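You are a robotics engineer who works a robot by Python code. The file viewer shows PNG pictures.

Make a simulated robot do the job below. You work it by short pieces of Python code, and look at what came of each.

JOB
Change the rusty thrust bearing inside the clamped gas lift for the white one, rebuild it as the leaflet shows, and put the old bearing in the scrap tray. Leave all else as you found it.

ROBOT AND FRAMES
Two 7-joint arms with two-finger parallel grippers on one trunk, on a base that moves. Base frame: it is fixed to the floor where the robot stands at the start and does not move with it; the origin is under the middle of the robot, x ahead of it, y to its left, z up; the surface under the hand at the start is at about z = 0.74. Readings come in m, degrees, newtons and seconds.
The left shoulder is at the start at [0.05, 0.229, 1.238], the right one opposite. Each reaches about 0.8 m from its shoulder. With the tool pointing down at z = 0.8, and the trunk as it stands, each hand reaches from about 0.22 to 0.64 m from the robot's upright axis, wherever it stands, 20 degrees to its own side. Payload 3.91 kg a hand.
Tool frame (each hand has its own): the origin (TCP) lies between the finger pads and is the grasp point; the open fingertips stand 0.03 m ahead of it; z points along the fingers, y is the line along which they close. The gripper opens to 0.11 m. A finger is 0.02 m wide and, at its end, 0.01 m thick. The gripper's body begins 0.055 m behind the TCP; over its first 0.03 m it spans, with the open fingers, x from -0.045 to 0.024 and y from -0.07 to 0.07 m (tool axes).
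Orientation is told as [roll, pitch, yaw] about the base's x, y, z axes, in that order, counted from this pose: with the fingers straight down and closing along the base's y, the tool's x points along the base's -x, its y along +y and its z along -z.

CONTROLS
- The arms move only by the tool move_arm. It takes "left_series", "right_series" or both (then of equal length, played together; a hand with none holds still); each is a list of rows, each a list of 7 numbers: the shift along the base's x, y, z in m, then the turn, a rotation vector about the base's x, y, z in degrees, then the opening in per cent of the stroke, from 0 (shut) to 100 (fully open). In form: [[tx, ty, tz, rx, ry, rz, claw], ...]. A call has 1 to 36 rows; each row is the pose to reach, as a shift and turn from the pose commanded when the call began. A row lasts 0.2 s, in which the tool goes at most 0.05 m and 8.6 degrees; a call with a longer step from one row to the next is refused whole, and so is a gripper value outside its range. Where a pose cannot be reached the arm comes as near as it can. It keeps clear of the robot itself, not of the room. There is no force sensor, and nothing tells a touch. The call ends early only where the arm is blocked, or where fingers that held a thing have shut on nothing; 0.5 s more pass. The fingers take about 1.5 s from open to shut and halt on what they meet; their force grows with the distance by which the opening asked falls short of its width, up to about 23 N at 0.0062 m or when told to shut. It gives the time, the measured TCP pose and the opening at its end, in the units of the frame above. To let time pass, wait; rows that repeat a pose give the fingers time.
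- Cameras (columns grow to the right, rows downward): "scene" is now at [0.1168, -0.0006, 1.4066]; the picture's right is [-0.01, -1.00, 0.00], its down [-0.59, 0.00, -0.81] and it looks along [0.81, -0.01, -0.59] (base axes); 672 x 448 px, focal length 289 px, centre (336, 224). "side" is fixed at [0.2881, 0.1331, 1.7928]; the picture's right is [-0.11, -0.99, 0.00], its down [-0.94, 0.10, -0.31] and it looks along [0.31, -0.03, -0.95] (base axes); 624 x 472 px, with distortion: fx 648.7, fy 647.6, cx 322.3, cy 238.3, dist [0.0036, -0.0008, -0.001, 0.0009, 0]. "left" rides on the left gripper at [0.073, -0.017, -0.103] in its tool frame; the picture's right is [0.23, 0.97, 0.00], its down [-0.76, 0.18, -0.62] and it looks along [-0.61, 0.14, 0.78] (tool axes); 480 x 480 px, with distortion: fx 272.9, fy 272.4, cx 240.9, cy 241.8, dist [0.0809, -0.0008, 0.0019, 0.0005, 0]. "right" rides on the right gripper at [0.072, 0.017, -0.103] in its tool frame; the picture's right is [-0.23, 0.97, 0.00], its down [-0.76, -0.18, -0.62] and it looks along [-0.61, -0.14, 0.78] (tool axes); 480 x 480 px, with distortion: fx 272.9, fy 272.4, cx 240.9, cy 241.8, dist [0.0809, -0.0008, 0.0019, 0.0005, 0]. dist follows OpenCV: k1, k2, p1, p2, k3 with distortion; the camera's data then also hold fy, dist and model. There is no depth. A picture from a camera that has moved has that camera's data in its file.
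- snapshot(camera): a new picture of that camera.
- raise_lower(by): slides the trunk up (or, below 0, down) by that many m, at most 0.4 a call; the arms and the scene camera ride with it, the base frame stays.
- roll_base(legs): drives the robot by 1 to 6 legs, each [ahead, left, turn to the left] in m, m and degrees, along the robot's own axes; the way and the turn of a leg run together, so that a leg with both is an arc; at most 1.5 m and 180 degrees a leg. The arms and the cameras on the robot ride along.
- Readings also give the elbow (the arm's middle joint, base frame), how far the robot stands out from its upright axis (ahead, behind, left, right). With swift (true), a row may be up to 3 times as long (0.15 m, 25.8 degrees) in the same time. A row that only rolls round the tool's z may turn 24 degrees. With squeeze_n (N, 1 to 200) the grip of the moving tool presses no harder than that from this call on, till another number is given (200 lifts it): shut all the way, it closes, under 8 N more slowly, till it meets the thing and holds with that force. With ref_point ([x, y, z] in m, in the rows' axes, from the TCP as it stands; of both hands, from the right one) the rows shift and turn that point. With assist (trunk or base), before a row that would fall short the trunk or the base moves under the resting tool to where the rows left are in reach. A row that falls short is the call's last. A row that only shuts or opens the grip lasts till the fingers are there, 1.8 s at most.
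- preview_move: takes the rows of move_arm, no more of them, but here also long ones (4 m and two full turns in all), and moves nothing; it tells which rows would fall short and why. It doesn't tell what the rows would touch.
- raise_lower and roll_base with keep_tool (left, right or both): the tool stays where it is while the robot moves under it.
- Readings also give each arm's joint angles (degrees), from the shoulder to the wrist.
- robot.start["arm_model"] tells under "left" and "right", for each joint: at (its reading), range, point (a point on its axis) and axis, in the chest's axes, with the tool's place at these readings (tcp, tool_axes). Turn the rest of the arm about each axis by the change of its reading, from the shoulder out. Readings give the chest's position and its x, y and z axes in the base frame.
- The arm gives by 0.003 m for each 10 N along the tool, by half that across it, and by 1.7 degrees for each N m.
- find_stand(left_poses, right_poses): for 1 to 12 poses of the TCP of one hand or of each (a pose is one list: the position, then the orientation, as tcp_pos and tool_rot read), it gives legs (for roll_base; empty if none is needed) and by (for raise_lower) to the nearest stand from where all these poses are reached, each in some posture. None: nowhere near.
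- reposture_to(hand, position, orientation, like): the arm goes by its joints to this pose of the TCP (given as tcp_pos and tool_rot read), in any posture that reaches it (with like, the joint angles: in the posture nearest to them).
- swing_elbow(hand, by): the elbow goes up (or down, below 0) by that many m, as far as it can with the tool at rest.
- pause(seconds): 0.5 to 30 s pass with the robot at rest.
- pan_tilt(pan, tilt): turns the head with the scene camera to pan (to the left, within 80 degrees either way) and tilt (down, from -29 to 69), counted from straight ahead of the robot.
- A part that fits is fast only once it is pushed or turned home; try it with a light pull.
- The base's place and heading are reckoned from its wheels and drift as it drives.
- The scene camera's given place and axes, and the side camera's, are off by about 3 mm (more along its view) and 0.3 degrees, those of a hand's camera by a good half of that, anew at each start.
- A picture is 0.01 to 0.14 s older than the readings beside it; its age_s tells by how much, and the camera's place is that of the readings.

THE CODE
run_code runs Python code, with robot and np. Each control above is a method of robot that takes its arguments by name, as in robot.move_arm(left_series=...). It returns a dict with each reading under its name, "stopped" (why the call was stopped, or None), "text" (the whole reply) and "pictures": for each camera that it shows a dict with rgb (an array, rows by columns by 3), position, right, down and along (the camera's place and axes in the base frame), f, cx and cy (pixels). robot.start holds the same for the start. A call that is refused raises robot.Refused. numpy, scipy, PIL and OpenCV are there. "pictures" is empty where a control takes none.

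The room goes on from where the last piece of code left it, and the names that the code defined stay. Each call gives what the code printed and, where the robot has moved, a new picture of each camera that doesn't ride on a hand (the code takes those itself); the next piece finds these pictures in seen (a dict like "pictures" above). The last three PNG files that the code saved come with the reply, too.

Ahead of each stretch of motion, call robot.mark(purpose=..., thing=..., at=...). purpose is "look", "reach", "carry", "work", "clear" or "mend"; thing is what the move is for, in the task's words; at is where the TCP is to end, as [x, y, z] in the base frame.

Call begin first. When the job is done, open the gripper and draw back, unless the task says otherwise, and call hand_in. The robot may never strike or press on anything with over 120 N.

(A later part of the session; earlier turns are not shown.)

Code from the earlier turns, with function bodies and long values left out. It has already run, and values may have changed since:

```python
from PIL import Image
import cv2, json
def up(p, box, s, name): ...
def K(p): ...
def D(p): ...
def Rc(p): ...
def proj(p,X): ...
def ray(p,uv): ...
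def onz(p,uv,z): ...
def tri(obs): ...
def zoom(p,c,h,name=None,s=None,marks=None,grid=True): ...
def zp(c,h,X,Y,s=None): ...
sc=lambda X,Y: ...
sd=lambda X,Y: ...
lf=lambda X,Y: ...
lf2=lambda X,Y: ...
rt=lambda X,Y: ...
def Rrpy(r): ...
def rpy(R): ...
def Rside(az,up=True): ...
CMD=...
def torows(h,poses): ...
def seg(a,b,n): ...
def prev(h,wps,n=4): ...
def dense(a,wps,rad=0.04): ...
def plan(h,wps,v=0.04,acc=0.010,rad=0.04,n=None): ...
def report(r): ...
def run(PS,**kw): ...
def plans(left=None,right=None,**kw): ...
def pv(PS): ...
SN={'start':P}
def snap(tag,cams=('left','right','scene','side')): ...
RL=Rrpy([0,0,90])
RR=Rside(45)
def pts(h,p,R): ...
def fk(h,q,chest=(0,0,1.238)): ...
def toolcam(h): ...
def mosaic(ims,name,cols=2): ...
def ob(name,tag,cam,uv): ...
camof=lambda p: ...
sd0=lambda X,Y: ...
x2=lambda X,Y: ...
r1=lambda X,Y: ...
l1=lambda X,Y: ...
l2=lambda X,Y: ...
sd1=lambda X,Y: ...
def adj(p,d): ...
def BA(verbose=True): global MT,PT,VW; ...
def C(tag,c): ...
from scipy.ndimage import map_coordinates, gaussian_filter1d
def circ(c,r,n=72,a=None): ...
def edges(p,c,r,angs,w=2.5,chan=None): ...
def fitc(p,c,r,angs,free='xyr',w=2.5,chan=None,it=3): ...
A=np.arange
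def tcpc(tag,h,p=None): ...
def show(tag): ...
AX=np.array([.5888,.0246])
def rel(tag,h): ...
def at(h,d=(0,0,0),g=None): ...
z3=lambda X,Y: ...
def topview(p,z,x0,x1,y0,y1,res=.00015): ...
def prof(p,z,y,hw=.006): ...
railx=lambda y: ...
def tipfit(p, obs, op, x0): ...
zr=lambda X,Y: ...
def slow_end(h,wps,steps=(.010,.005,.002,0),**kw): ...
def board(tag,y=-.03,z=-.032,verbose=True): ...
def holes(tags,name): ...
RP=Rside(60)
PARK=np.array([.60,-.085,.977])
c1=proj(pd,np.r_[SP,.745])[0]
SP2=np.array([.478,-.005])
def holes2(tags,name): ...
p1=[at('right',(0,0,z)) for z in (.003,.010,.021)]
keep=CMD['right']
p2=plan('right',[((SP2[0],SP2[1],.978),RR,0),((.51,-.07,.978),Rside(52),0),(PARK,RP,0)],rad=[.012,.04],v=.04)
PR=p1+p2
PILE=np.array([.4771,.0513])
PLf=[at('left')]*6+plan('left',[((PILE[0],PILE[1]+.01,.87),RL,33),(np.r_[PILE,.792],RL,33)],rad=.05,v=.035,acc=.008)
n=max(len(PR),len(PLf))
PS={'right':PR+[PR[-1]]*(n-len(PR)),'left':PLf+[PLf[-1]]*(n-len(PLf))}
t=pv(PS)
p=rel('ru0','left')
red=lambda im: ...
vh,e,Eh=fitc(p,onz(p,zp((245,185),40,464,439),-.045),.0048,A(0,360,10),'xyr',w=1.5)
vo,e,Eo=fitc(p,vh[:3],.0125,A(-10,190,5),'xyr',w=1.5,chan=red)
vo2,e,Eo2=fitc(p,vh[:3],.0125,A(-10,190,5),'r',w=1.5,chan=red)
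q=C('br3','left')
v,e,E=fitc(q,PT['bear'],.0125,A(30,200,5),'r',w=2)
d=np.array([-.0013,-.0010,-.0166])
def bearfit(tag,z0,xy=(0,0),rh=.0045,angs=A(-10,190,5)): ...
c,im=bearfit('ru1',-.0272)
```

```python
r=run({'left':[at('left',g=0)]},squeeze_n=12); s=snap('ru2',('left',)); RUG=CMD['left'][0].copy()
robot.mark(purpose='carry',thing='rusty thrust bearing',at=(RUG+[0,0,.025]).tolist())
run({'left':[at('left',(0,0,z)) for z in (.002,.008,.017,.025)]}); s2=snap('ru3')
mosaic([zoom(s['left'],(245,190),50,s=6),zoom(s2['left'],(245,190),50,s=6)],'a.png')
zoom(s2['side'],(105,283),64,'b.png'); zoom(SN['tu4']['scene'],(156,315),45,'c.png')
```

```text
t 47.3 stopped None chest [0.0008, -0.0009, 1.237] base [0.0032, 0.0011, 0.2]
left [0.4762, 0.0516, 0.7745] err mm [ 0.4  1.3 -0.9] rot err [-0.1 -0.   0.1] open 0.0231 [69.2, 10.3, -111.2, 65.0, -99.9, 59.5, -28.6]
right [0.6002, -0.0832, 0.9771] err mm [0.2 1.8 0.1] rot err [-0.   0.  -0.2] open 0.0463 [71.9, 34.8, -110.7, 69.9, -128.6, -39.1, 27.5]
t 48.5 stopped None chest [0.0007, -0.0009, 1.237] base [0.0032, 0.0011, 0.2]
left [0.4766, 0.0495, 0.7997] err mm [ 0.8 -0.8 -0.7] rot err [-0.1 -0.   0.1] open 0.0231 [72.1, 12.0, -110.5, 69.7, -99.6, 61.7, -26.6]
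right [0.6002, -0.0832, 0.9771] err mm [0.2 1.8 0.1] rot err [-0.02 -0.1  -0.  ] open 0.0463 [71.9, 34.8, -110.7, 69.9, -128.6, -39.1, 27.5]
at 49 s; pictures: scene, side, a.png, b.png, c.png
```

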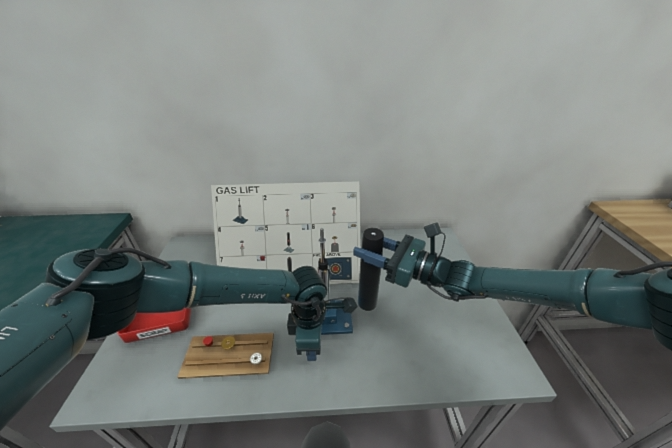

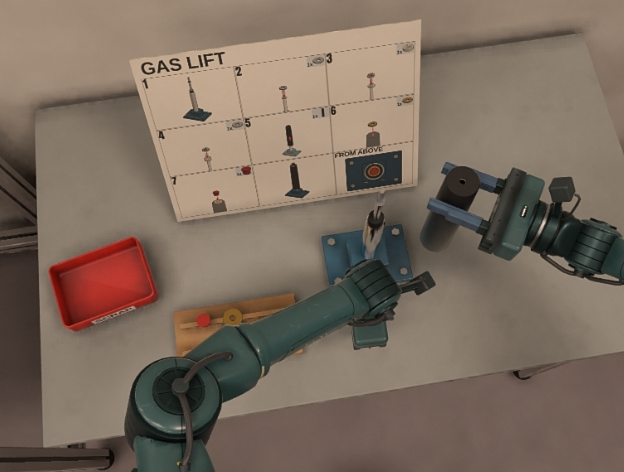

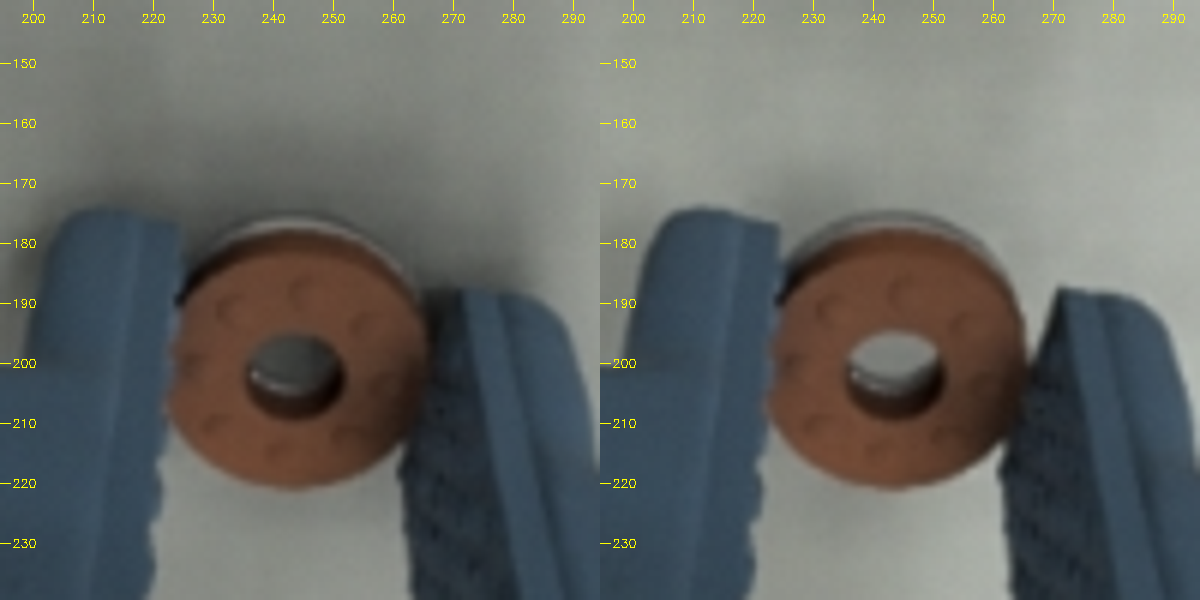

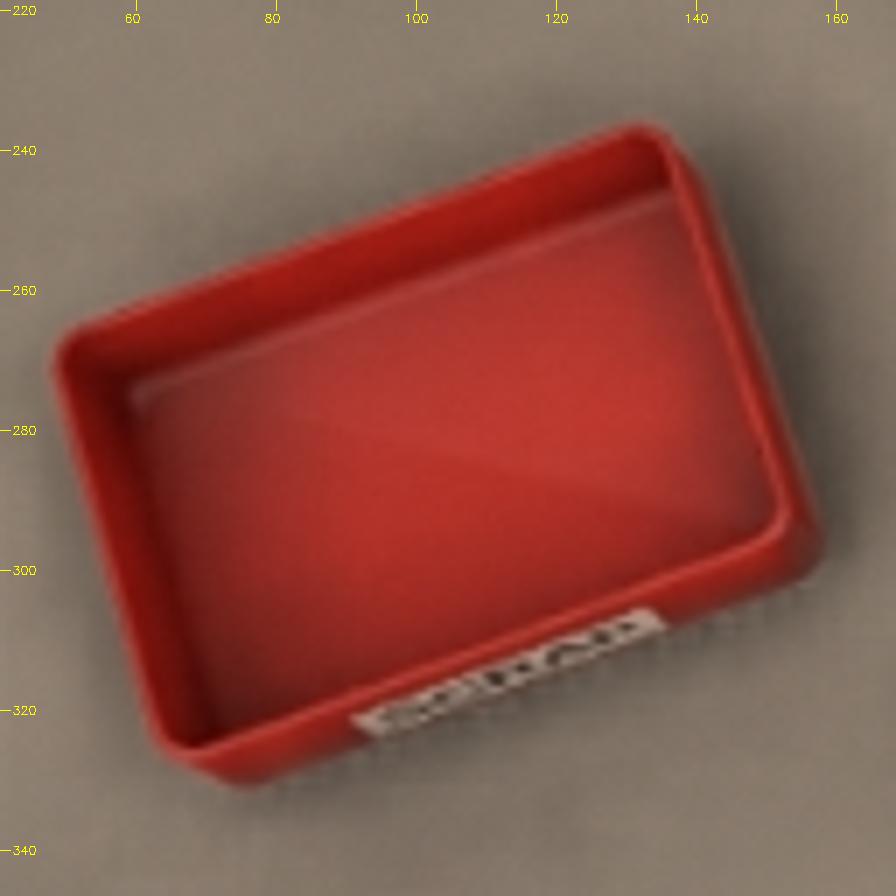

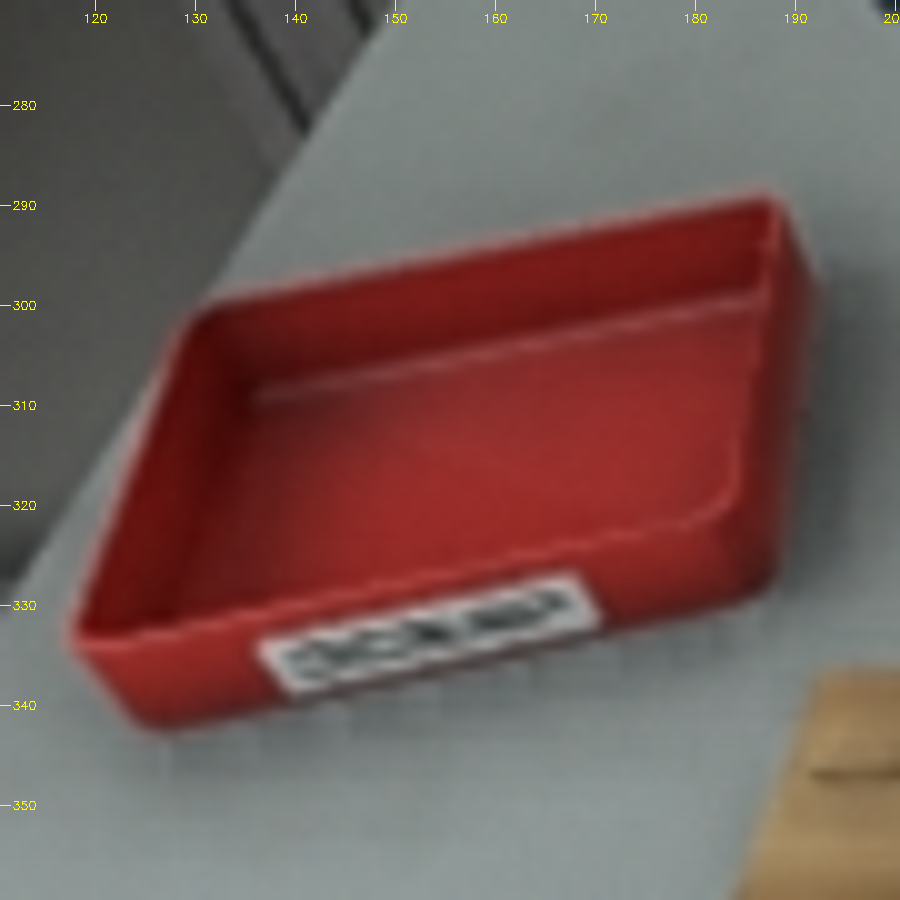

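```python
robot.mark(purpose='work',thing='rusty thrust bearing: slide it off the washer',at=(RUG+[-.012,0,-.002]).tolist())
rows=[(0,0,.016),(0,0,.007),(0,0,.001),(0,0,-.002),(-.001,0,-.0022),(-.003,0,-.0022),(-.006,0,-.0022),(-.009,0,-.002),(-.011,0,-.0015)]
run({'left':[(RUG+np.array(d),RL,0) for d in rows]},squeeze_n=20); s=snap('ru4'); show('ru4')
mosaic([zoom(SN['ru2']['left'],(245,190),50,s=6),zoom(s['left'],(245,190),50,s=6)],'a.png')
```

```text
t 50.6 stopped None chest [0.0007, -0.0008, 1.237] base [0.0032, 0.0011, 0.2]
left [0.4638, 0.0502, 0.7743] err mm [-1.  -0.1  0.4] rot err [-0.1 -0.   0.1] open 0.0227 [69.3, 11.4, -111.8, 68.5, -101.6, 59.3, -25.5]
right [0.6001, -0.0831, 0.977] err mm [0.1 1.9 0. ] rot err [-0.01 -0.1  -0.1 ] open 0.0463 [71.9, 34.8, -110.7, 69.9, -128.6, -39.1, 27.5]
ru4 left tcp(cam) [0.4638 0.049  0.7742] -cmd [-1.  -1.3  0.3] fk-cmd [-0.6 -0.   0.8] rot [-0.01 -0.05 -0.07]
ru4 right tcp(cam) [ 0.6    -0.0852  0.9773] -cmd [ 0.  -0.2  0.3] fk-cmd [-0.5  0.5  1.9] rot [ 0.05 -0.11 -0.04]
at 51 s; pictures: scene, side, a.png
```

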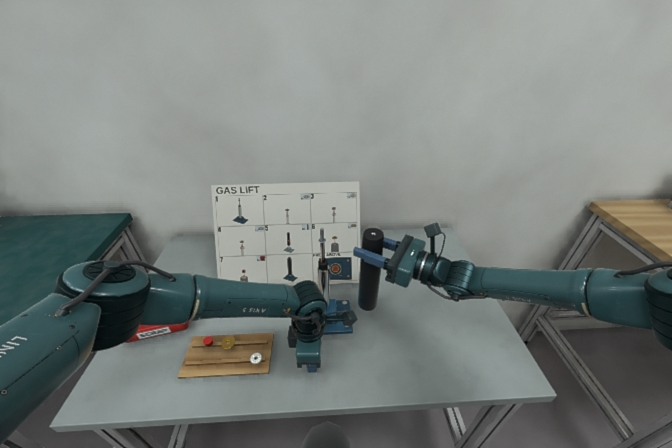

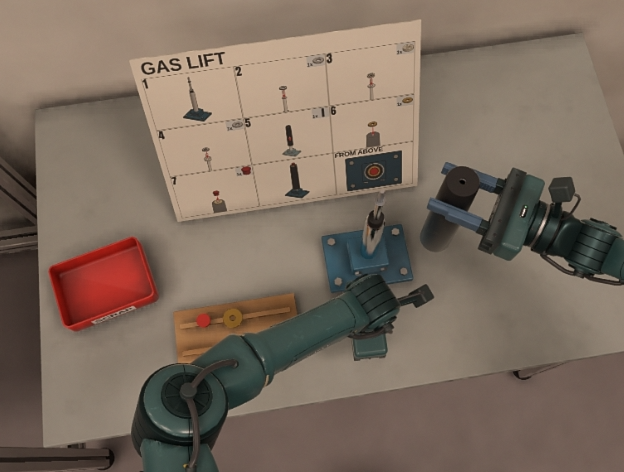

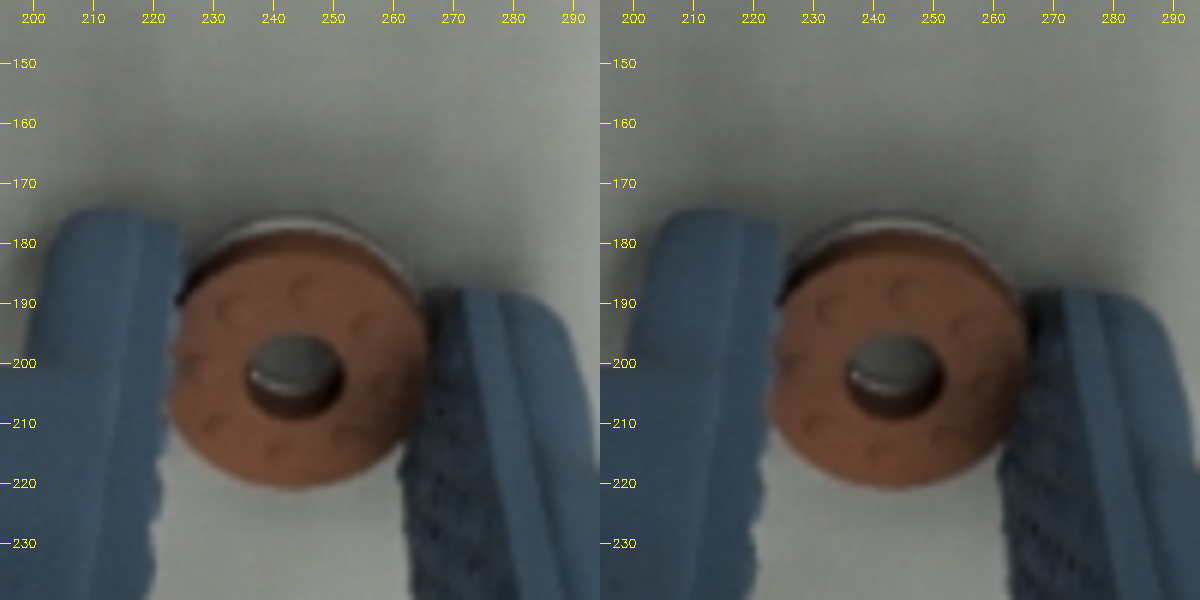

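```python
ims=[]
for t,z0,xy in (('ru0',-.0438,(-.0014,-.0014)),('ru1',-.0271,(-.0006,.0007)),('ru2',-.0271,(0,.0007)),('ru3',-.0271,(0,.0007))):
    c,_=bearfit(t,z0,xy,angs=A(30,150,4)); p=rel(t,'left'); o=p['position']; c=o+(c-o)*(z0-o[2])/(c[2]-o[2])
    a,xs,ys=topview(p,c[2],c[0]-.017,c[0]+.017,c[1]-.019,c[1]+.015,res=.00006); a=np.clip(a[:560,:560].astype(float)*1.6,0,255).astype(np.uint8).copy()
    for dz,col in ((0,(0,255,0)),(.004,(255,255,0)),(.007,(0,255,255))):
        for X in np.r_[circ(c-[0,0,dz],.012,a=A(190,360,10)),circ(c-[0,0,dz],.0045,a=A(40,170,20))]:
            Y=o+(X-o)*(c[2]-o[2])/(X[2]-o[2]); cv2.circle(a,(int((Y[0]-xs[0])/.00006),int((Y[1]-ys[0])/.00006)),1,col,-1)
    ims.append(a)
mosaic(ims,'a.png')
pR=C('ru4','right'); zoom(pR,(125,112),45,'b.png')
for uv in (zp((125,112),45,450,450),):
    pass
def onaxis(p,uv,ax=AX):
    o,d=ray(p,uv); t=((ax-o[:2])@d[:2])/(d[:2]@d[:2]); return o+d*t
print(onaxis(pR,x2(227,162)),onaxis(pR,x2(273,264)))
```

```text
ru0 hole [ -1.43  -1.45 -43.8    4.47] 0.06 R 12.012 0.064 => centre for R=12: [ -1.41  -1.52 -43.66]
ru1 hole [ -0.59   0.71 -27.1    4.48] 0.057 R 11.991 0.062 => centre for R=12: [ -0.61   0.77 -27.2 ]
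ru2 hole [ -0.13   0.91 -27.1    4.52] 0.052 R 12.03 0.065 => centre for R=12: [ -0.09   0.73 -26.79]
ru3 hole [ -0.1    0.88 -27.1    4.54] 0.054 R 12.048 0.065 => centre for R=12: [ -0.03   0.59 -26.59]
[0.5884 0.0246 1.0413] [0.5878 0.0247 1.0118]
at 51 s; pictures: a.png, b.png
```

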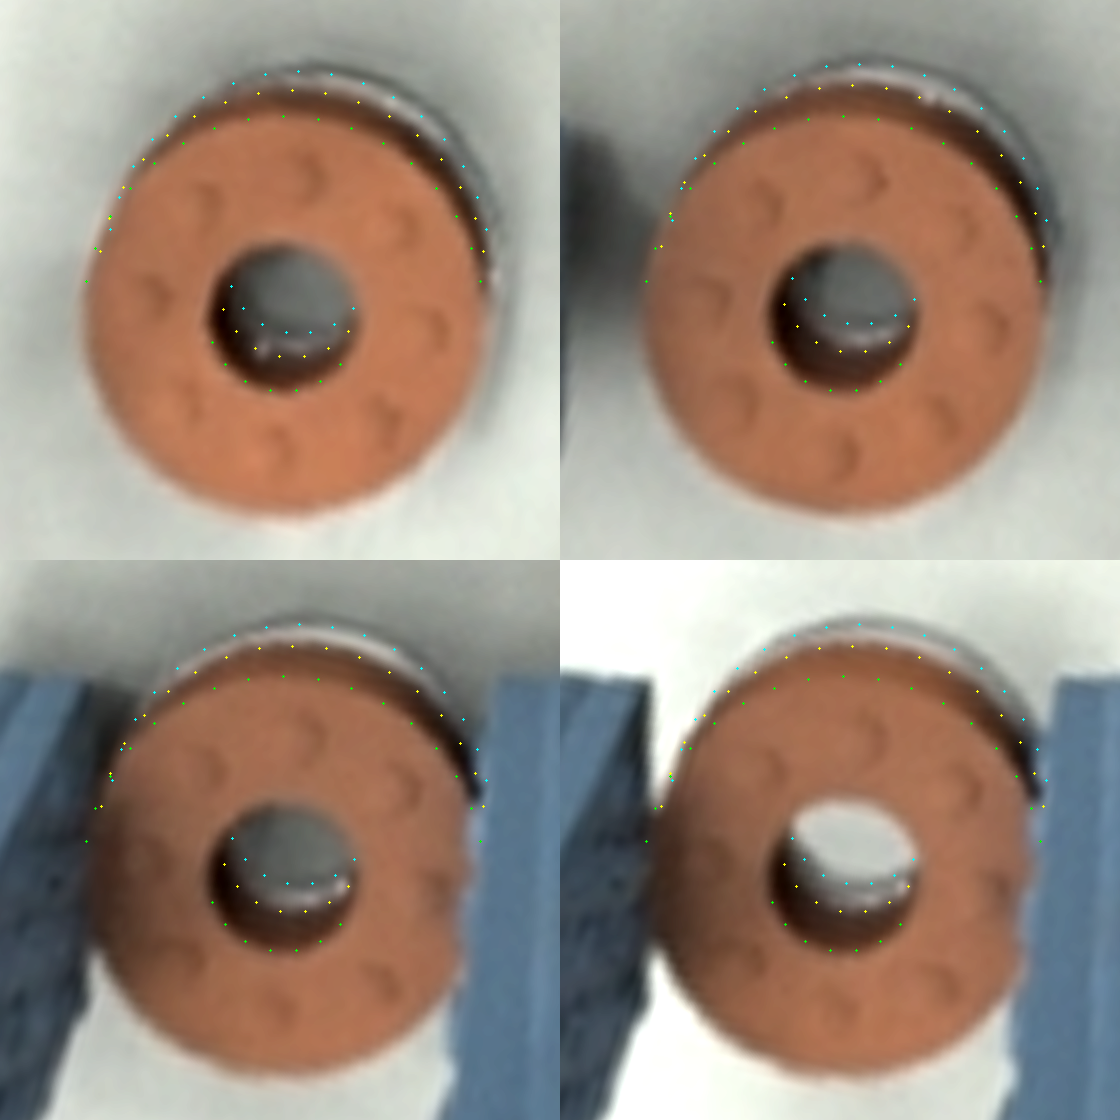

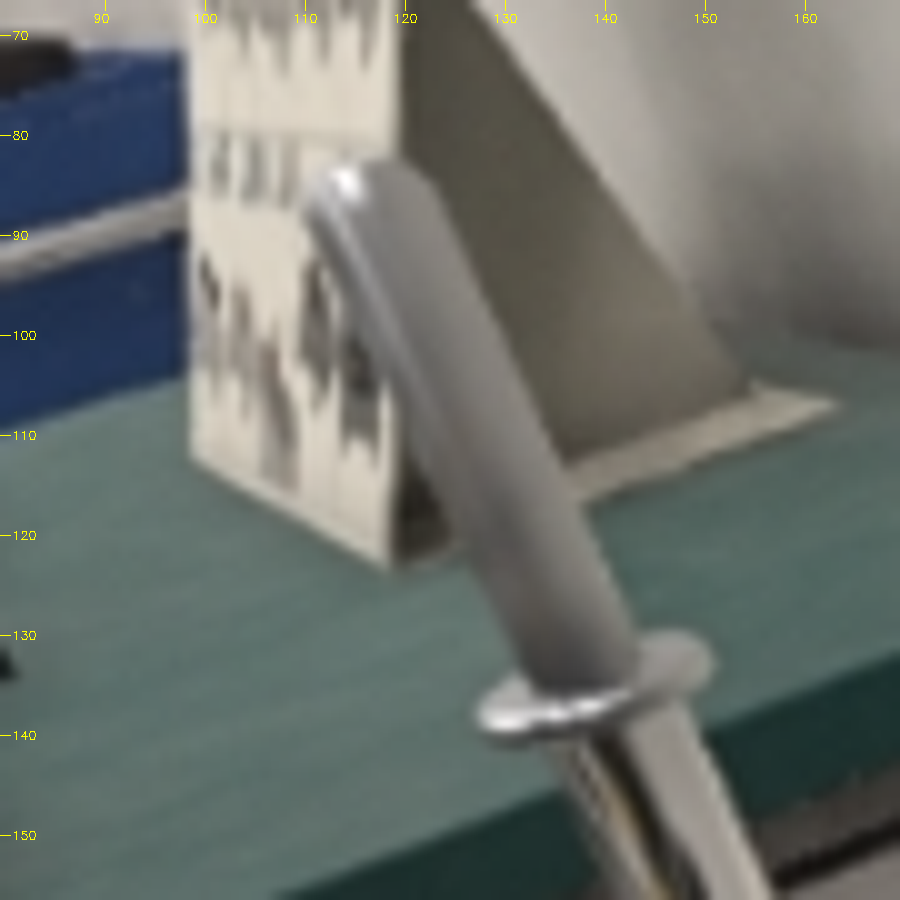

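```python
import matplotlib
```

```text
Traceback (most recent call last):
  File "code37", line 2, in <module>
    import matplotlib
ModuleNotFoundError: No module named 'matplotlib'
at 51 s; pictures: none, as the robot has not moved
```

```python
ims=[];ims2=[]
for t,z0,xy in (('ru1',-.0271,(-.0006,.0007)),('ru2',-.0271,(0,.0007)),('ru3',-.0271,(0,.0007)),('ru4',-.0271,(0,.0007))):
    c,_=bearfit(t,z0,xy,angs=A(30,150,4)); p=rel(t,'left'); o=p['position']; c=o+(c-o)*(z0-o[2])/(c[2]-o[2])
    g=red(p['rgb'].astype(float)); out=[]
    for a in A(235,335,10):
        rs=A(.0105,.0145,.00002); v=0
        for da in np.linspace(-5,5,11):
            uv=proj(p,np.array([circ(c-[0,0,.0075],r,a=[a+da])[0] for r in rs])); v=v+map_coordinates(g,[uv[:,1],uv[:,0]],order=3)
        m=(rs>.0115)&(rs<.013); out.append(round(float(rs[m][v[m].argmin()])*1e3,2))
    print(out)
    a,xs,ys=topview(p,c[2],c[0]-.014,c[0]+.014,c[1]-.018,c[1]+.010,res=.00005); ims.append(np.clip(a[:556,:556].astype(float)*1.8,0,255).astype(np.uint8))
mosaic(ims,'a.png')
```

```text
ru1 hole [ -0.59   0.71 -27.1    4.48] 0.057 R 11.991 0.062 => centre for R=12: [ -0.61   0.77 -27.2 ]
[11.52, 11.8, 11.82, 11.96, 12.1, 12.12, 12.28, 12.36, 12.36, 12.4]
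ru2 hole [ -0.13   0.91 -27.1    4.52] 0.052 R 12.03 0.065 => centre for R=12: [ -0.09   0.73 -26.79]
[12.3, 12.08, 12.02, 12.1, 12.2, 12.24, 12.28, 12.28, 12.22, 11.52]
ru3 hole [ -0.1    0.88 -27.1    4.54] 0.054 R 12.048 0.065 => centre for R=12: [ -0.03   0.59 -26.59]
[11.52, 11.52, 11.66, 11.8, 11.84, 11.92, 11.94, 11.94, 11.52, 11.52]
ru4 hole [ -0.09   0.92 -27.1    4.52] 0.055 R 12.036 0.066 => centre for R=12: [ -0.03   0.71 -26.72]
[12.12, 11.98, 12.02, 12.06, 12.1, 12.2, 12.2, 12.18, 12.14, 12.06]
at 51 s; pictures: a.png
```

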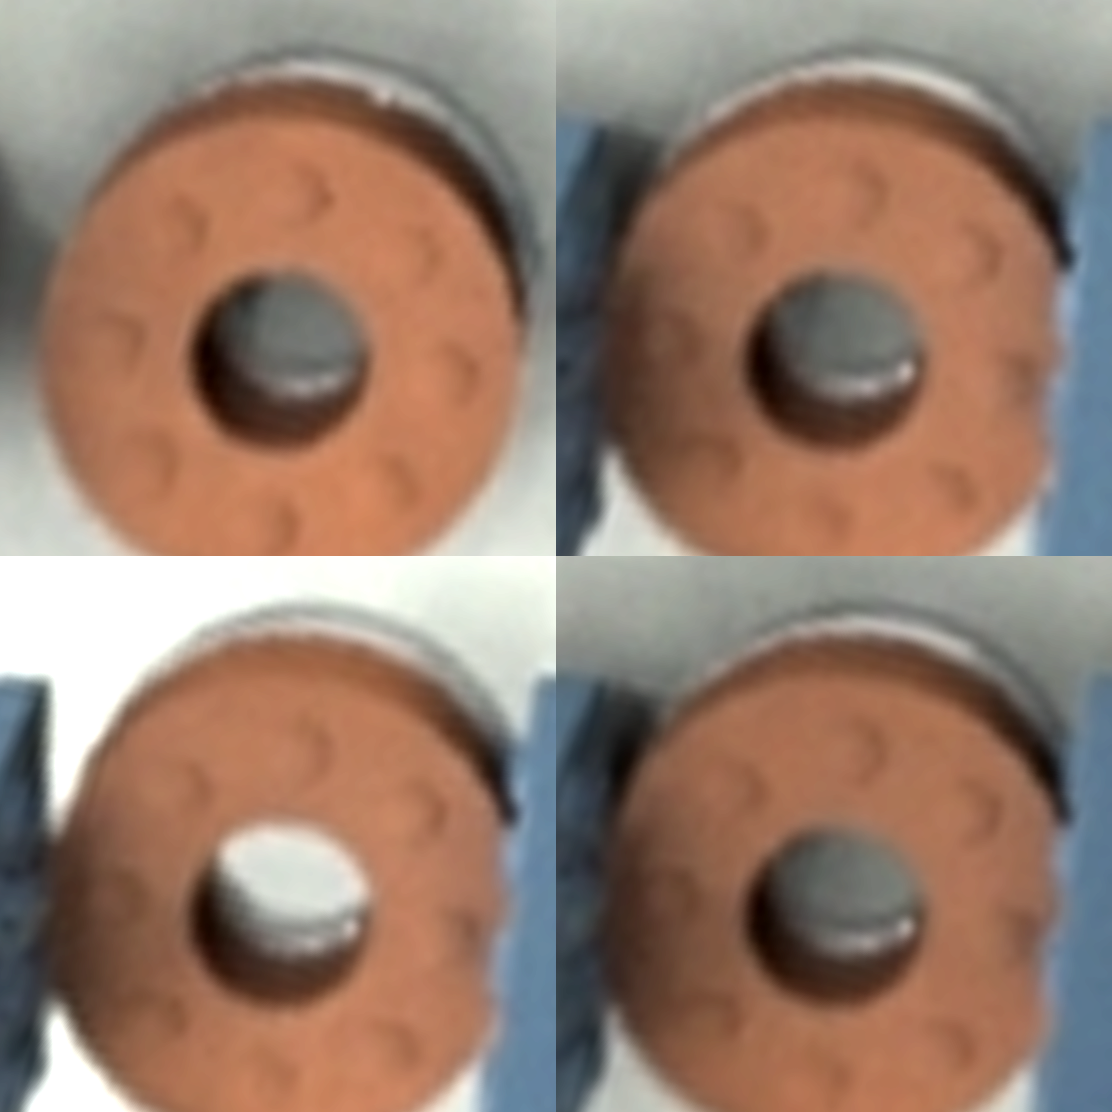

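```python
zr1=lambda X,Y:zp((220,130),70,X-560,Y,4)
print('br1 tips',tipfit(rel('br1','right'),[(1,-1,zr1(1013,302)),(-1,-1,zr1(759,451))],.0308,[0,0,42]))
print('br0 tips',tipfit(rel('br0','right'),[(1,1,zr(549,299)),(1,-1,zr(750,311)),(-1,-1,zr(246,612))],.0416,[0,0,42]))
tgt=np.array([CMD['left'][0][0]+.002,RUG[1]+.0005,RUG[2]+.0019])
robot.mark(purpose='mend',thing='rusty thrust bearing: grip it without the washer',at=tgt.tolist())
run({'left':[at('left',g=30),(tgt,RL,30)]},squeeze_n=10); s=snap('ru5',('left',)); show('ru5')
c,im=bearfit('ru5',-.0288,(-.002,0)); Image.fromarray(im).save('a.png')
```

```text
br1 tips (array([-1.84, -0.96, 41.27]), array([-0.2, -0.4,  0.2,  0.4]))
br0 tips (array([-0.34, -1.44, 41.84]), array([-0.5,  0.1,  0.2, -0.2,  0.2,  0.1]))
t 51.8 stopped None chest [0.0007, -0.0009, 1.237] base [0.0032, 0.0011, 0.2]
left [0.466, 0.0502, 0.7758] err mm [-0.8 -0.6 -1.5] rot err [-0.1 -0.   0.1] open 0.0328 [69.5, 11.5, -111.5, 68.4, -101.2, 59.6, -26.0]
right [0.6002, -0.0832, 0.9771] err mm [0.2 1.8 0.1] rot err [-0.  0. -0.] open 0.0463 [71.9, 34.8, -110.7, 69.9, -128.6, -39.1, 27.5]
ru5 left tcp(cam) [0.4657 0.0493 0.7778] -cmd [-1.1 -1.5  0.5] fk-cmd [-0.8 -0.2 -0. ] rot [-0.1   0.06 -0.03]
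ru5 hole [ -2.3   -0.45 -28.8    4.47] 0.053 R 12.01 0.063 => centre for R=12: [ -2.28  -0.51 -28.69]
at 52 s; pictures: scene, side, a.png
```

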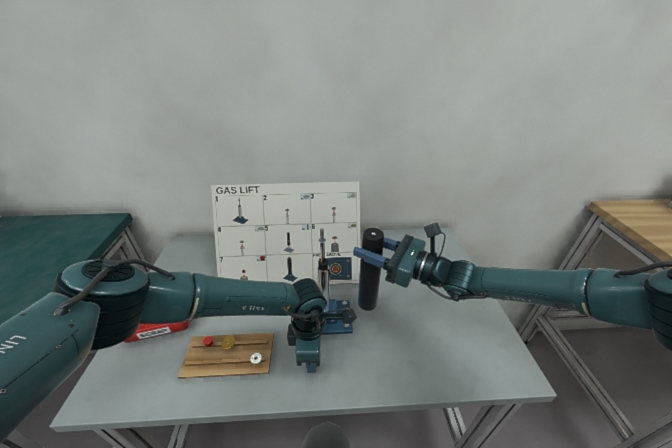

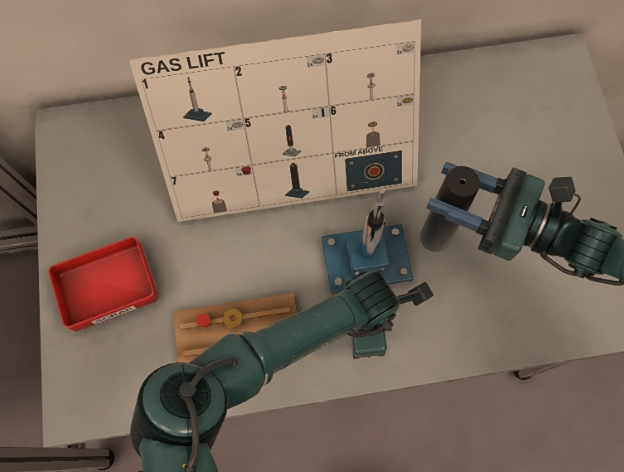

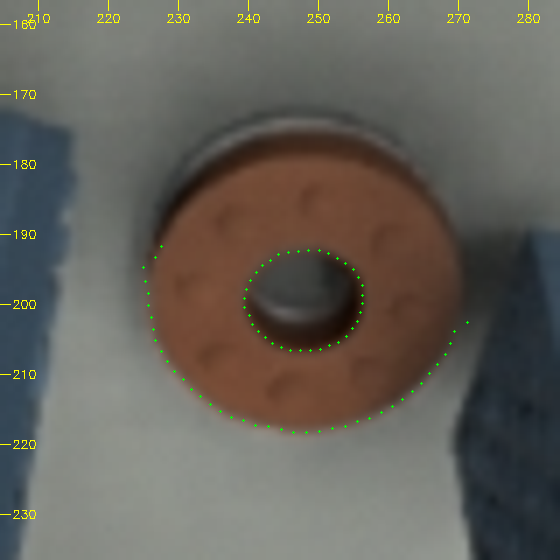

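```python
r=run({'left':[at('left',g=0)]},squeeze_n=10); s=snap('ru6',('left',))
c,im=bearfit('ru6',-.0288,(0,0),angs=A(30,150,4)); mosaic([zoom(SN['ru5']['left'],(245,197),40,s=7),im],'a.png')
```

```text
t 52.9 stopped None chest [0.0007, -0.0009, 1.237] base [0.0032, 0.0011, 0.2]
left [0.466, 0.0502, 0.7755] err mm [-0.8 -0.6 -1.8] rot err [-0.1  0.1  0.1] open 0.023 [69.5, 11.4, -111.5, 68.3, -101.2, 59.6, -26.1]
right [0.6001, -0.0832, 0.9771] err mm [0.1 1.8 0.1] rot err [-0.02 -0.1   0.1 ] open 0.0463 [71.9, 34.8, -110.7, 69.9, -128.6, -39.1, 27.5]
ru6 hole [ -0.03  -0.4  -28.8    4.49] 0.06 R 11.959 0.007 => centre for R=12: [ -0.1   -0.15 -29.24]
at 53 s; pictures: scene, side, a.png
```

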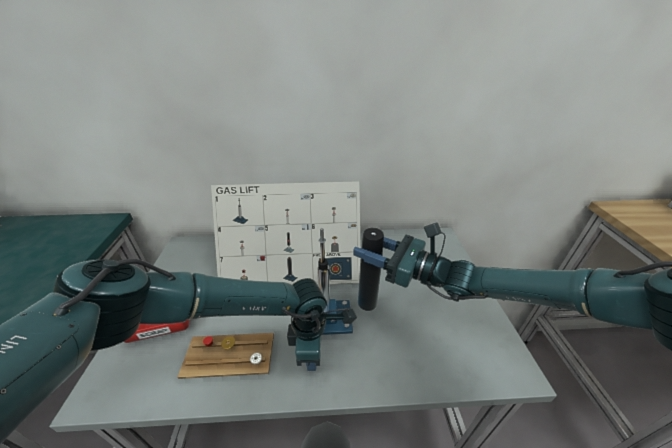

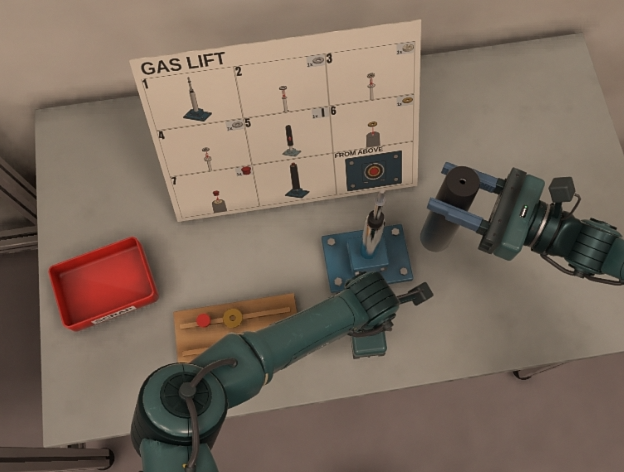

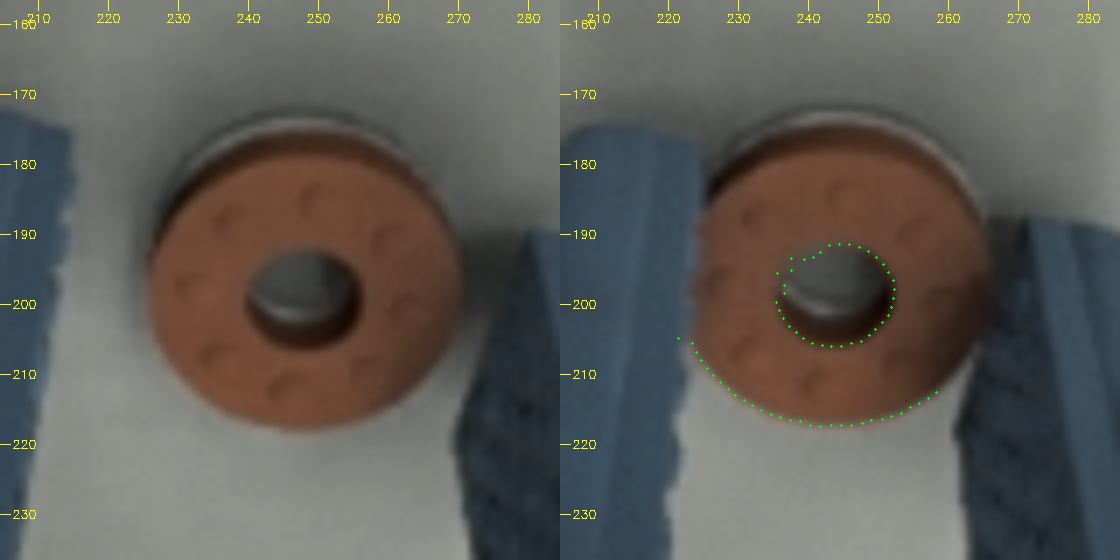

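```python
RUG2=CMD['left'][0].copy()
robot.mark(purpose='carry',thing='rusty thrust bearing',at=(RUG2+[0,.006,.02]).tolist())
run({'left':[at('left',d) for d in ((0,0,.002),(0,.001,.007),(0,.004,.015),(0,.006,.02))]}); s2=snap('ru7')
zoom(s2['left'],(245,185),50,'a.png',s=8)
zs=lambda X,Y:(C('ru3','side'),zp((105,283),64,X,Y)); zc=lambda X,Y:(C('tu4','scene'),zp((156,315),45,X,Y))
for a,b in (((652,130),(777,194)),((62,347),(195,310)),((170,748),(75,641)),((783,528),(733,508)),((133,392),(252,400))): print(tri([zs(*a),zc(*b)]))
```

```text
t 54.1 stopped None chest [0.0008, -0.0008, 1.237] base [0.0032, 0.0011, 0.2]
left [0.4664, 0.0582, 0.798] err mm [-0.4  1.4  0.7] rot err [-0.1  0.1  0.1] open 0.023 [72.0, 13.8, -111.0, 72.6, -100.7, 61.3, -25.0]
right [0.6002, -0.0832, 0.9771] err mm [0.2 1.8 0.1] rot err [-0.  0.  0.] open 0.0463 [71.9, 34.8, -110.7, 69.9, -128.6, -39.1, 27.5]
(array([0.6551, 0.4044, 0.7805]), [array([ 0.2, -0.2]), array([-0.2,  0.1])])
(array([0.6158, 0.5418, 0.7813]), [array([-0.2,  0.2]), array([ 0.2, -0.1])])
(array([0.519 , 0.5163, 0.7794]), [array([-0.2,  0.2]), array([ 0.2, -0.1])])
(array([0.5568, 0.3772, 0.7761]), [array([ 0.4, -0.4]), array([-0.4,  0.2])])
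(array([0.6136, 0.5392, 0.7465]), [array([-0.5,  0.5]), array([ 0.4, -0.2])])
at 54 s; pictures: scene, side, a.png
```

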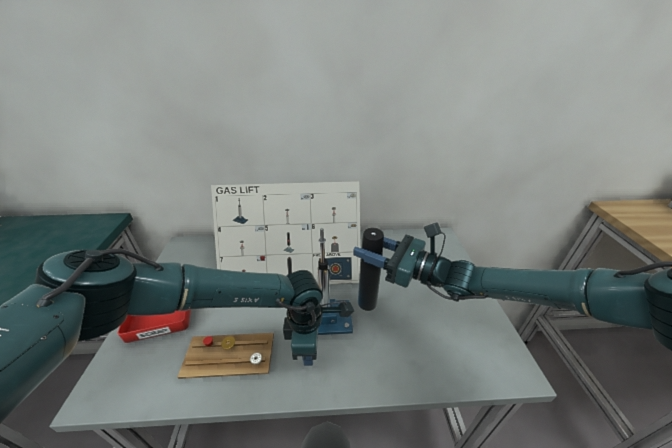

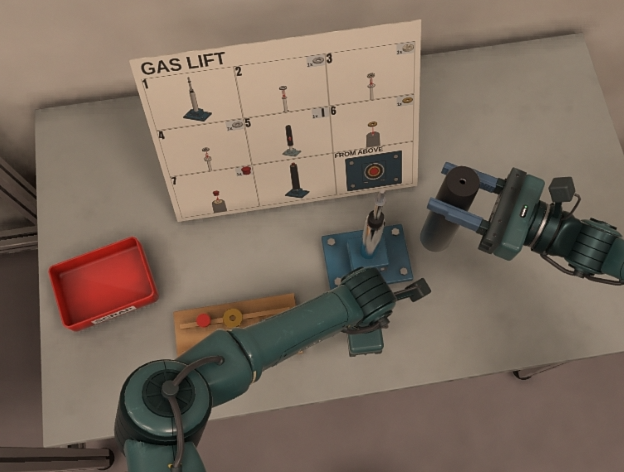

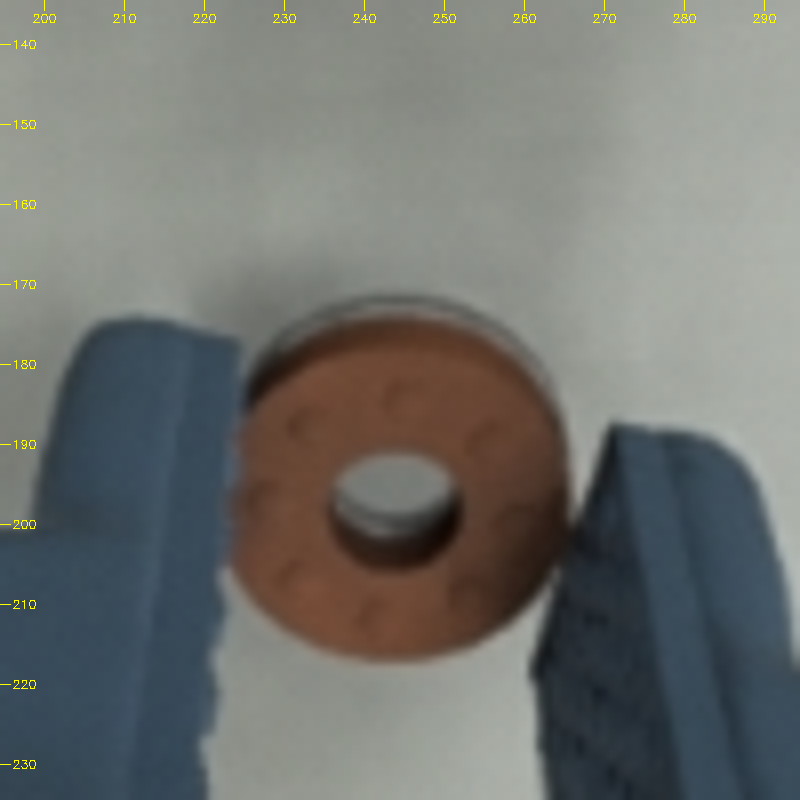

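```python
RL0=Rrpy([0,0,3])
pl=np.array([.4925,.130,.7830])
PS=plans(left=[(pl,RL0,0)],v=.03,acc=.008)
t=pv(PS);print(t,len(PS['left']))
if t=='every row is in reach':
    robot.mark(purpose='carry',thing='rusty thrust bearing with the clinging washer',at=pl.tolist())
    run(PS); s=snap('sc0'); show('sc0')
    up(s['left'],(0,0,480,480),2,'a.png'); zoom(s['left'],(290,200),75,'b.png')
```

```text
every row is in reach 15
t 57.6 stopped None chest [0.0003, 0.001, 1.2387] base [0.0032, 0.0011, 0.2]
left [0.4922, 0.1296, 0.7822] err mm [-0.3 -0.4 -0.8] rot err [-0.02  0.3  -0.1 ] open 0.023 [72.8, 20.1, -114.8, 68.8, -95.5, 56.1, -123.1]
right [0.6002, -0.0832, 0.9771] err mm [0.2 1.8 0.1] rot err [-0.   0.  -0.1] open 0.0463 [71.6, 34.6, -110.8, 69.5, -128.6, -39.3, 27.5]
sc0 left tcp(cam) [0.4924 0.1299 0.7827] -cmd [-0.1 -0.1 -0.3] fk-cmd [-0.   0.2  0.1] rot [-0.01  0.21 -0.1 ]
sc0 right tcp(cam) [ 0.6002 -0.0853  0.9774] -cmd [ 0.2 -0.3  0.4] fk-cmd [-0.8  0.3  0.3] rot [ 0.06 -0.11 -0.05]
at 58 s; pictures: scene, side, a.png, b.png
```

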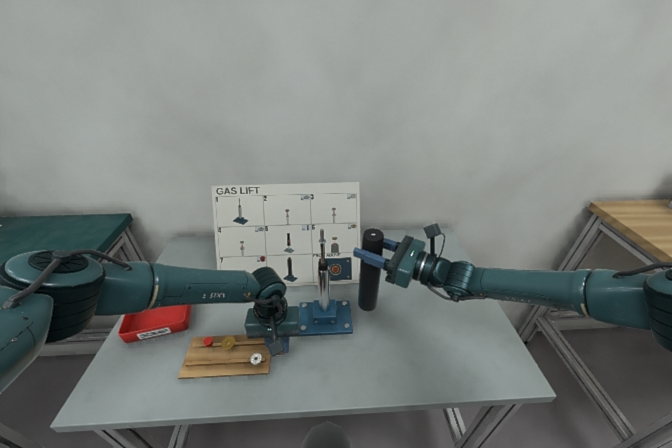

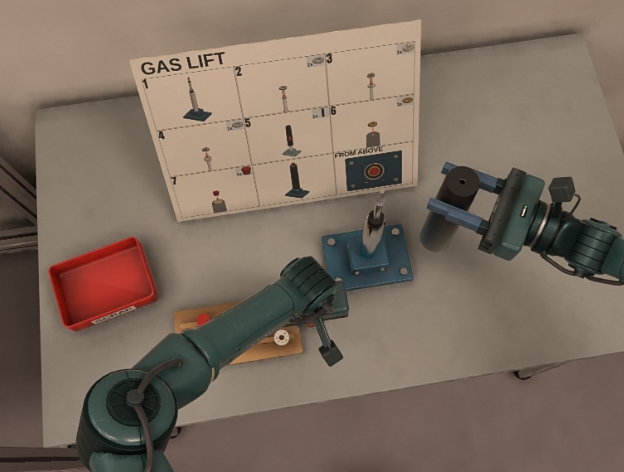

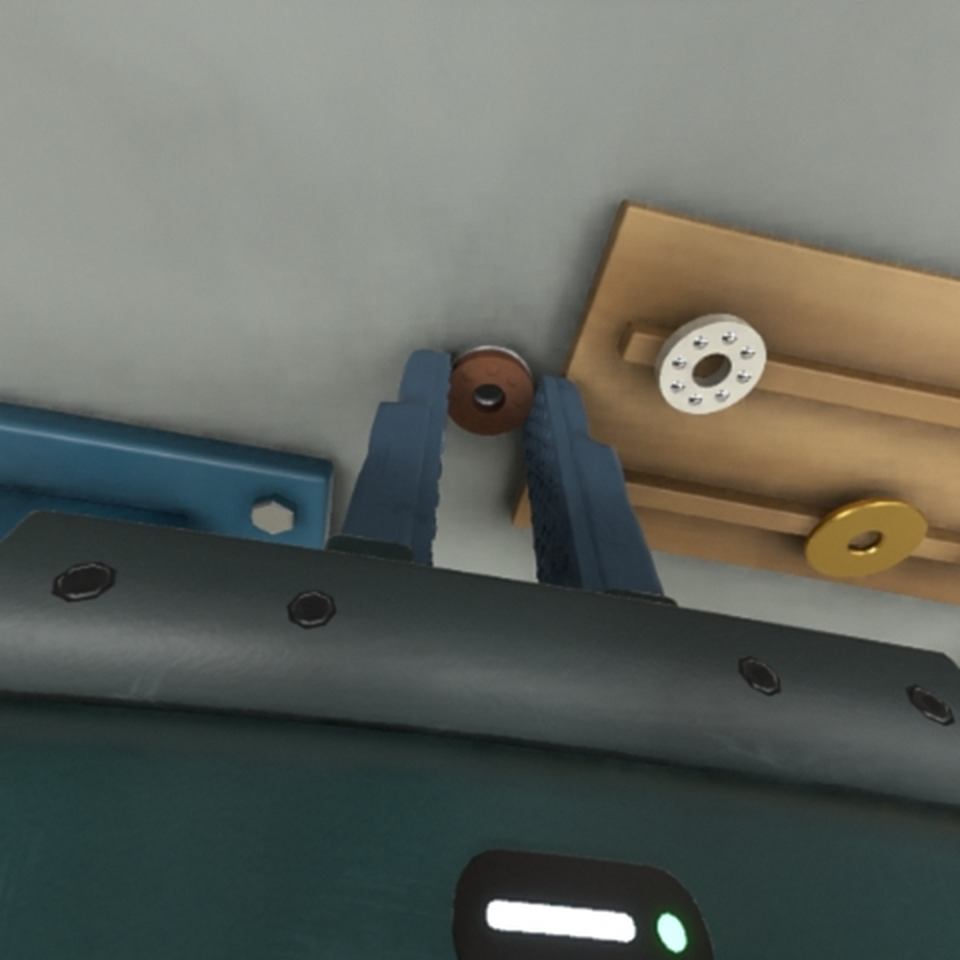

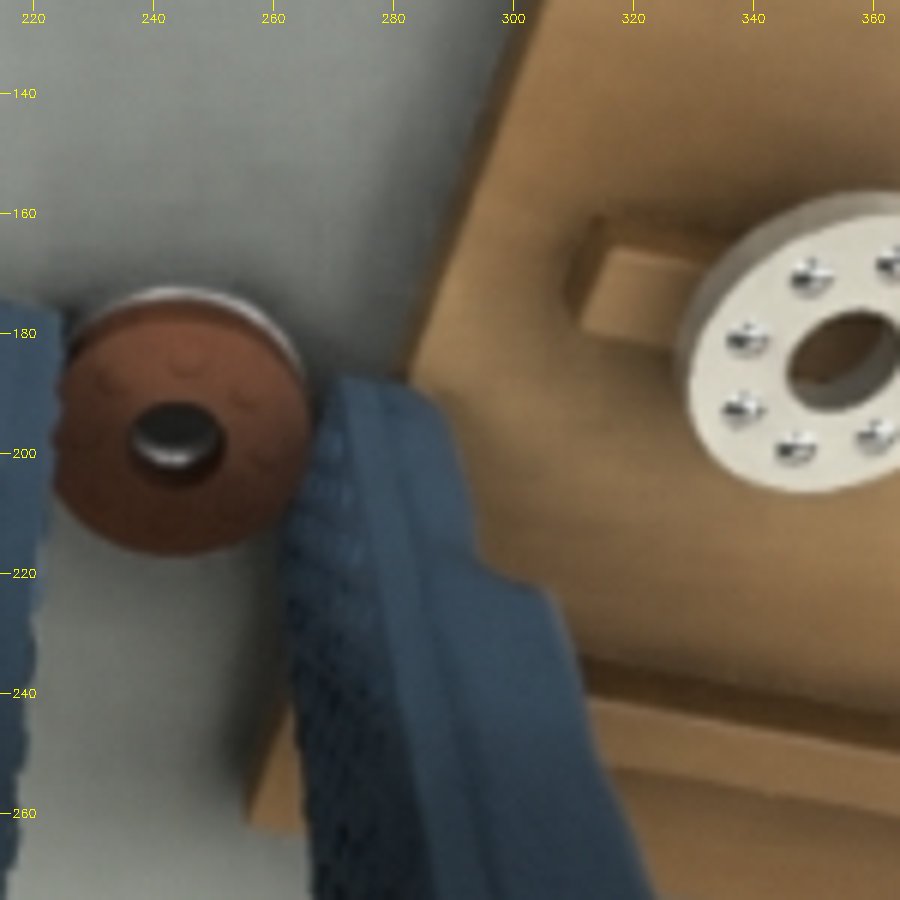

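```python
p=rel('sc0','left'); o=p['position']
zz=lambda X,Y:zp((290,200),75,X,Y)
vh,e,Eh=fitc(p,onz(p,x2(711,369),-.0215),.0045,A(0,360,10),'xyr',w=2,chan=red); print('white hole',vh*1e3,e)
vo,e,Eo=fitc(p,vh[:3],.012,A(0,360,6),'xyz',w=2,chan=red); print('white',vo*1e3,e)
vb,e,Eb=fitc(p,onz(p,x2(865,541),-.025),.016,A(0,360,6),'xyz',w=2,chan=lambda im:im[...,0]*.5+im[...,1]*.5-im[...,2]); print('brass',vb*1e3,e)
c,im=bearfit('sc0',-.029,(-.0004,0),angs=A(-60,60,4))
print('edge',onz(p,zz(412,378),-.035),onz(p,x2(629,206),-.035),onz(p,zz(251,826),-.035))
print('rails',onz(p,zz(583,329),-.027),onz(p,zz(600,697),-.027))
m=np.r_[circ(vo[:3],.012),circ(vo[:3]-[0,0,.0045],.012,a=A(150,300,6))]
cn=onz(p,x2(629,206),-.035); rr=onz(p,zz(615,246),-.027)
m=np.r_[m,[cn,cn-[0,0,.006],cn-[0,0,.008],rr,rr-[0,0,.008]]]
zoom(p,(335,155),60,'a.png',s=9,marks=proj(p,m))
```

```text
white hole [-26.3795  48.4129 -21.5      4.4471] 0.048
white [-26.6893  47.9331 -20.6868  12.    ] 0.047
brass [ 12.7083 121.9363 -22.4857  16.    ] 0.299
sc0 hole [ -0.33   0.02 -29.     4.48] 0.061 R 11.95 0.067 => centre for R=12: [ -0.04   0.11 -29.54]
edge [-0.0097  0.0197 -0.035 ] [-0.052   0.0172 -0.035 ] [ 0.0471  0.0229 -0.035 ]
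rails [-0.0214  0.0292 -0.027 ] [ 0.0141  0.0479 -0.027 ]
at 58 s; pictures: a.png
```

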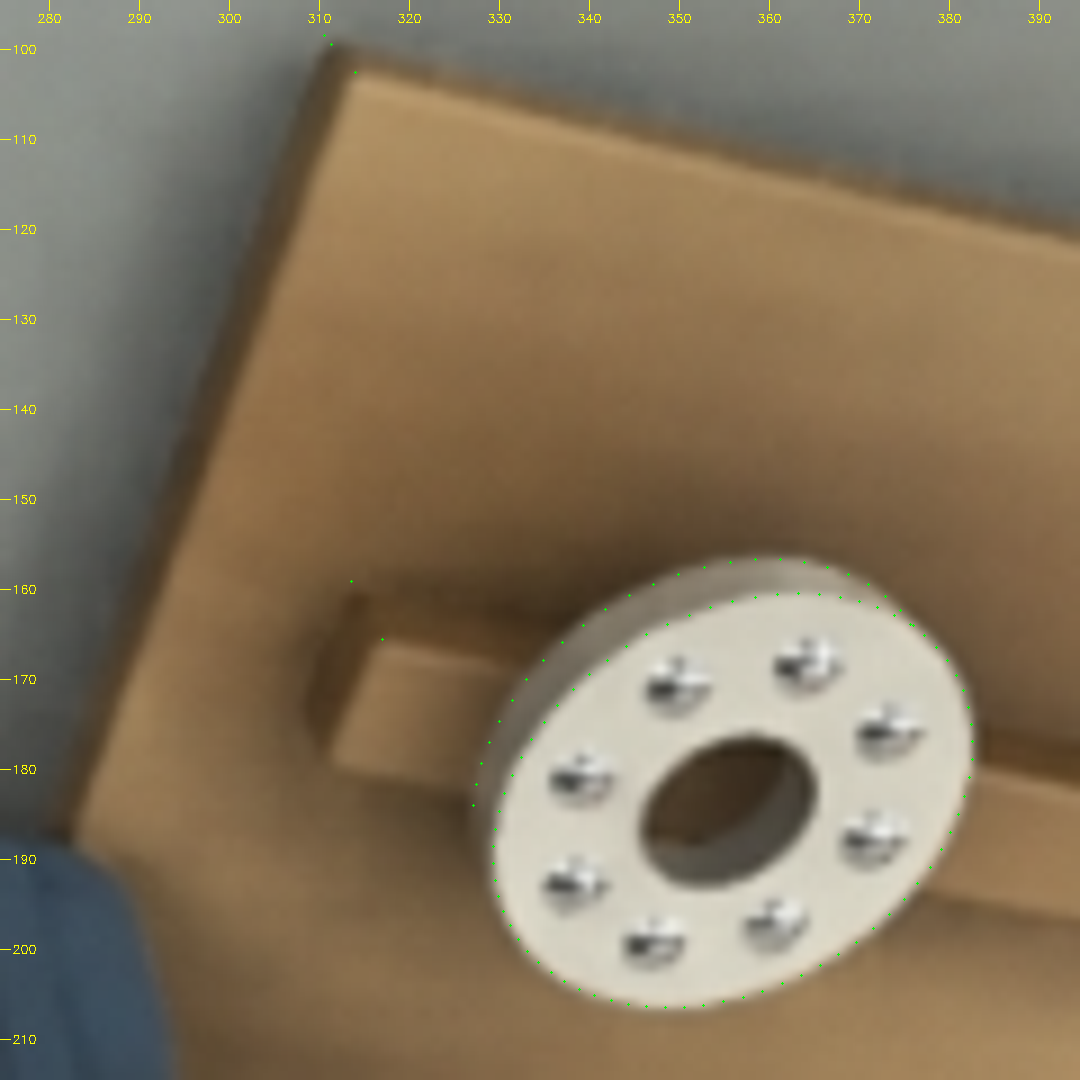

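```python
SC=CMD['left'][0].copy(); u=np.array([-.053,1,0])
robot.mark(purpose='work',thing='rusty thrust bearing: wipe the washer off',at=(SC+.033*u+[0,0,.001]).tolist())
run({'left':[(SC+k*u+[-.0005,0,.001],RL0,0) for k in (.002,.006,.010,.014,.017)]}); s=snap('sc1'); show('sc1')
zoom(s['left'],(270,200),75,'a.png')
print(np.abs(s['side']['rgb'][305:375,170:200].astype(float)-SN['sc0']['side']['rgb'][305:375,170:200]).max())
```

```text
t 59.0 stopped None chest [0.0003, 0.0011, 1.2387] base [0.0032, 0.0011, 0.2]
left [0.4914, 0.1472, 0.7837] err mm [ 0.3  0.2 -0.3] rot err [-0.02  0.3  -0.1 ] open 0.023 [73.1, 22.7, -115.0, 70.4, -95.7, 55.6, -123.9]
right [0.6002, -0.0832, 0.9771] err mm [0.2 1.8 0.1] rot err [0. 0. 0.] open 0.0463 [71.6, 34.6, -110.8, 69.5, -128.6, -39.3, 27.5]
sc1 left tcp(cam) [0.4911 0.1471 0.7836] -cmd [-0.   0.1 -0.4] fk-cmd [ 0.2  0.5 -0.2] rot [ 0.02  0.2  -0.09]
sc1 right tcp(cam) [ 0.6    -0.0853  0.9774] -cmd [ 0.  -0.3  0.4] fk-cmd [-0.8  0.3  0.3] rot [ 0.06 -0.11 -0.04]
89.0
at 59 s; pictures: scene, side, a.png
```

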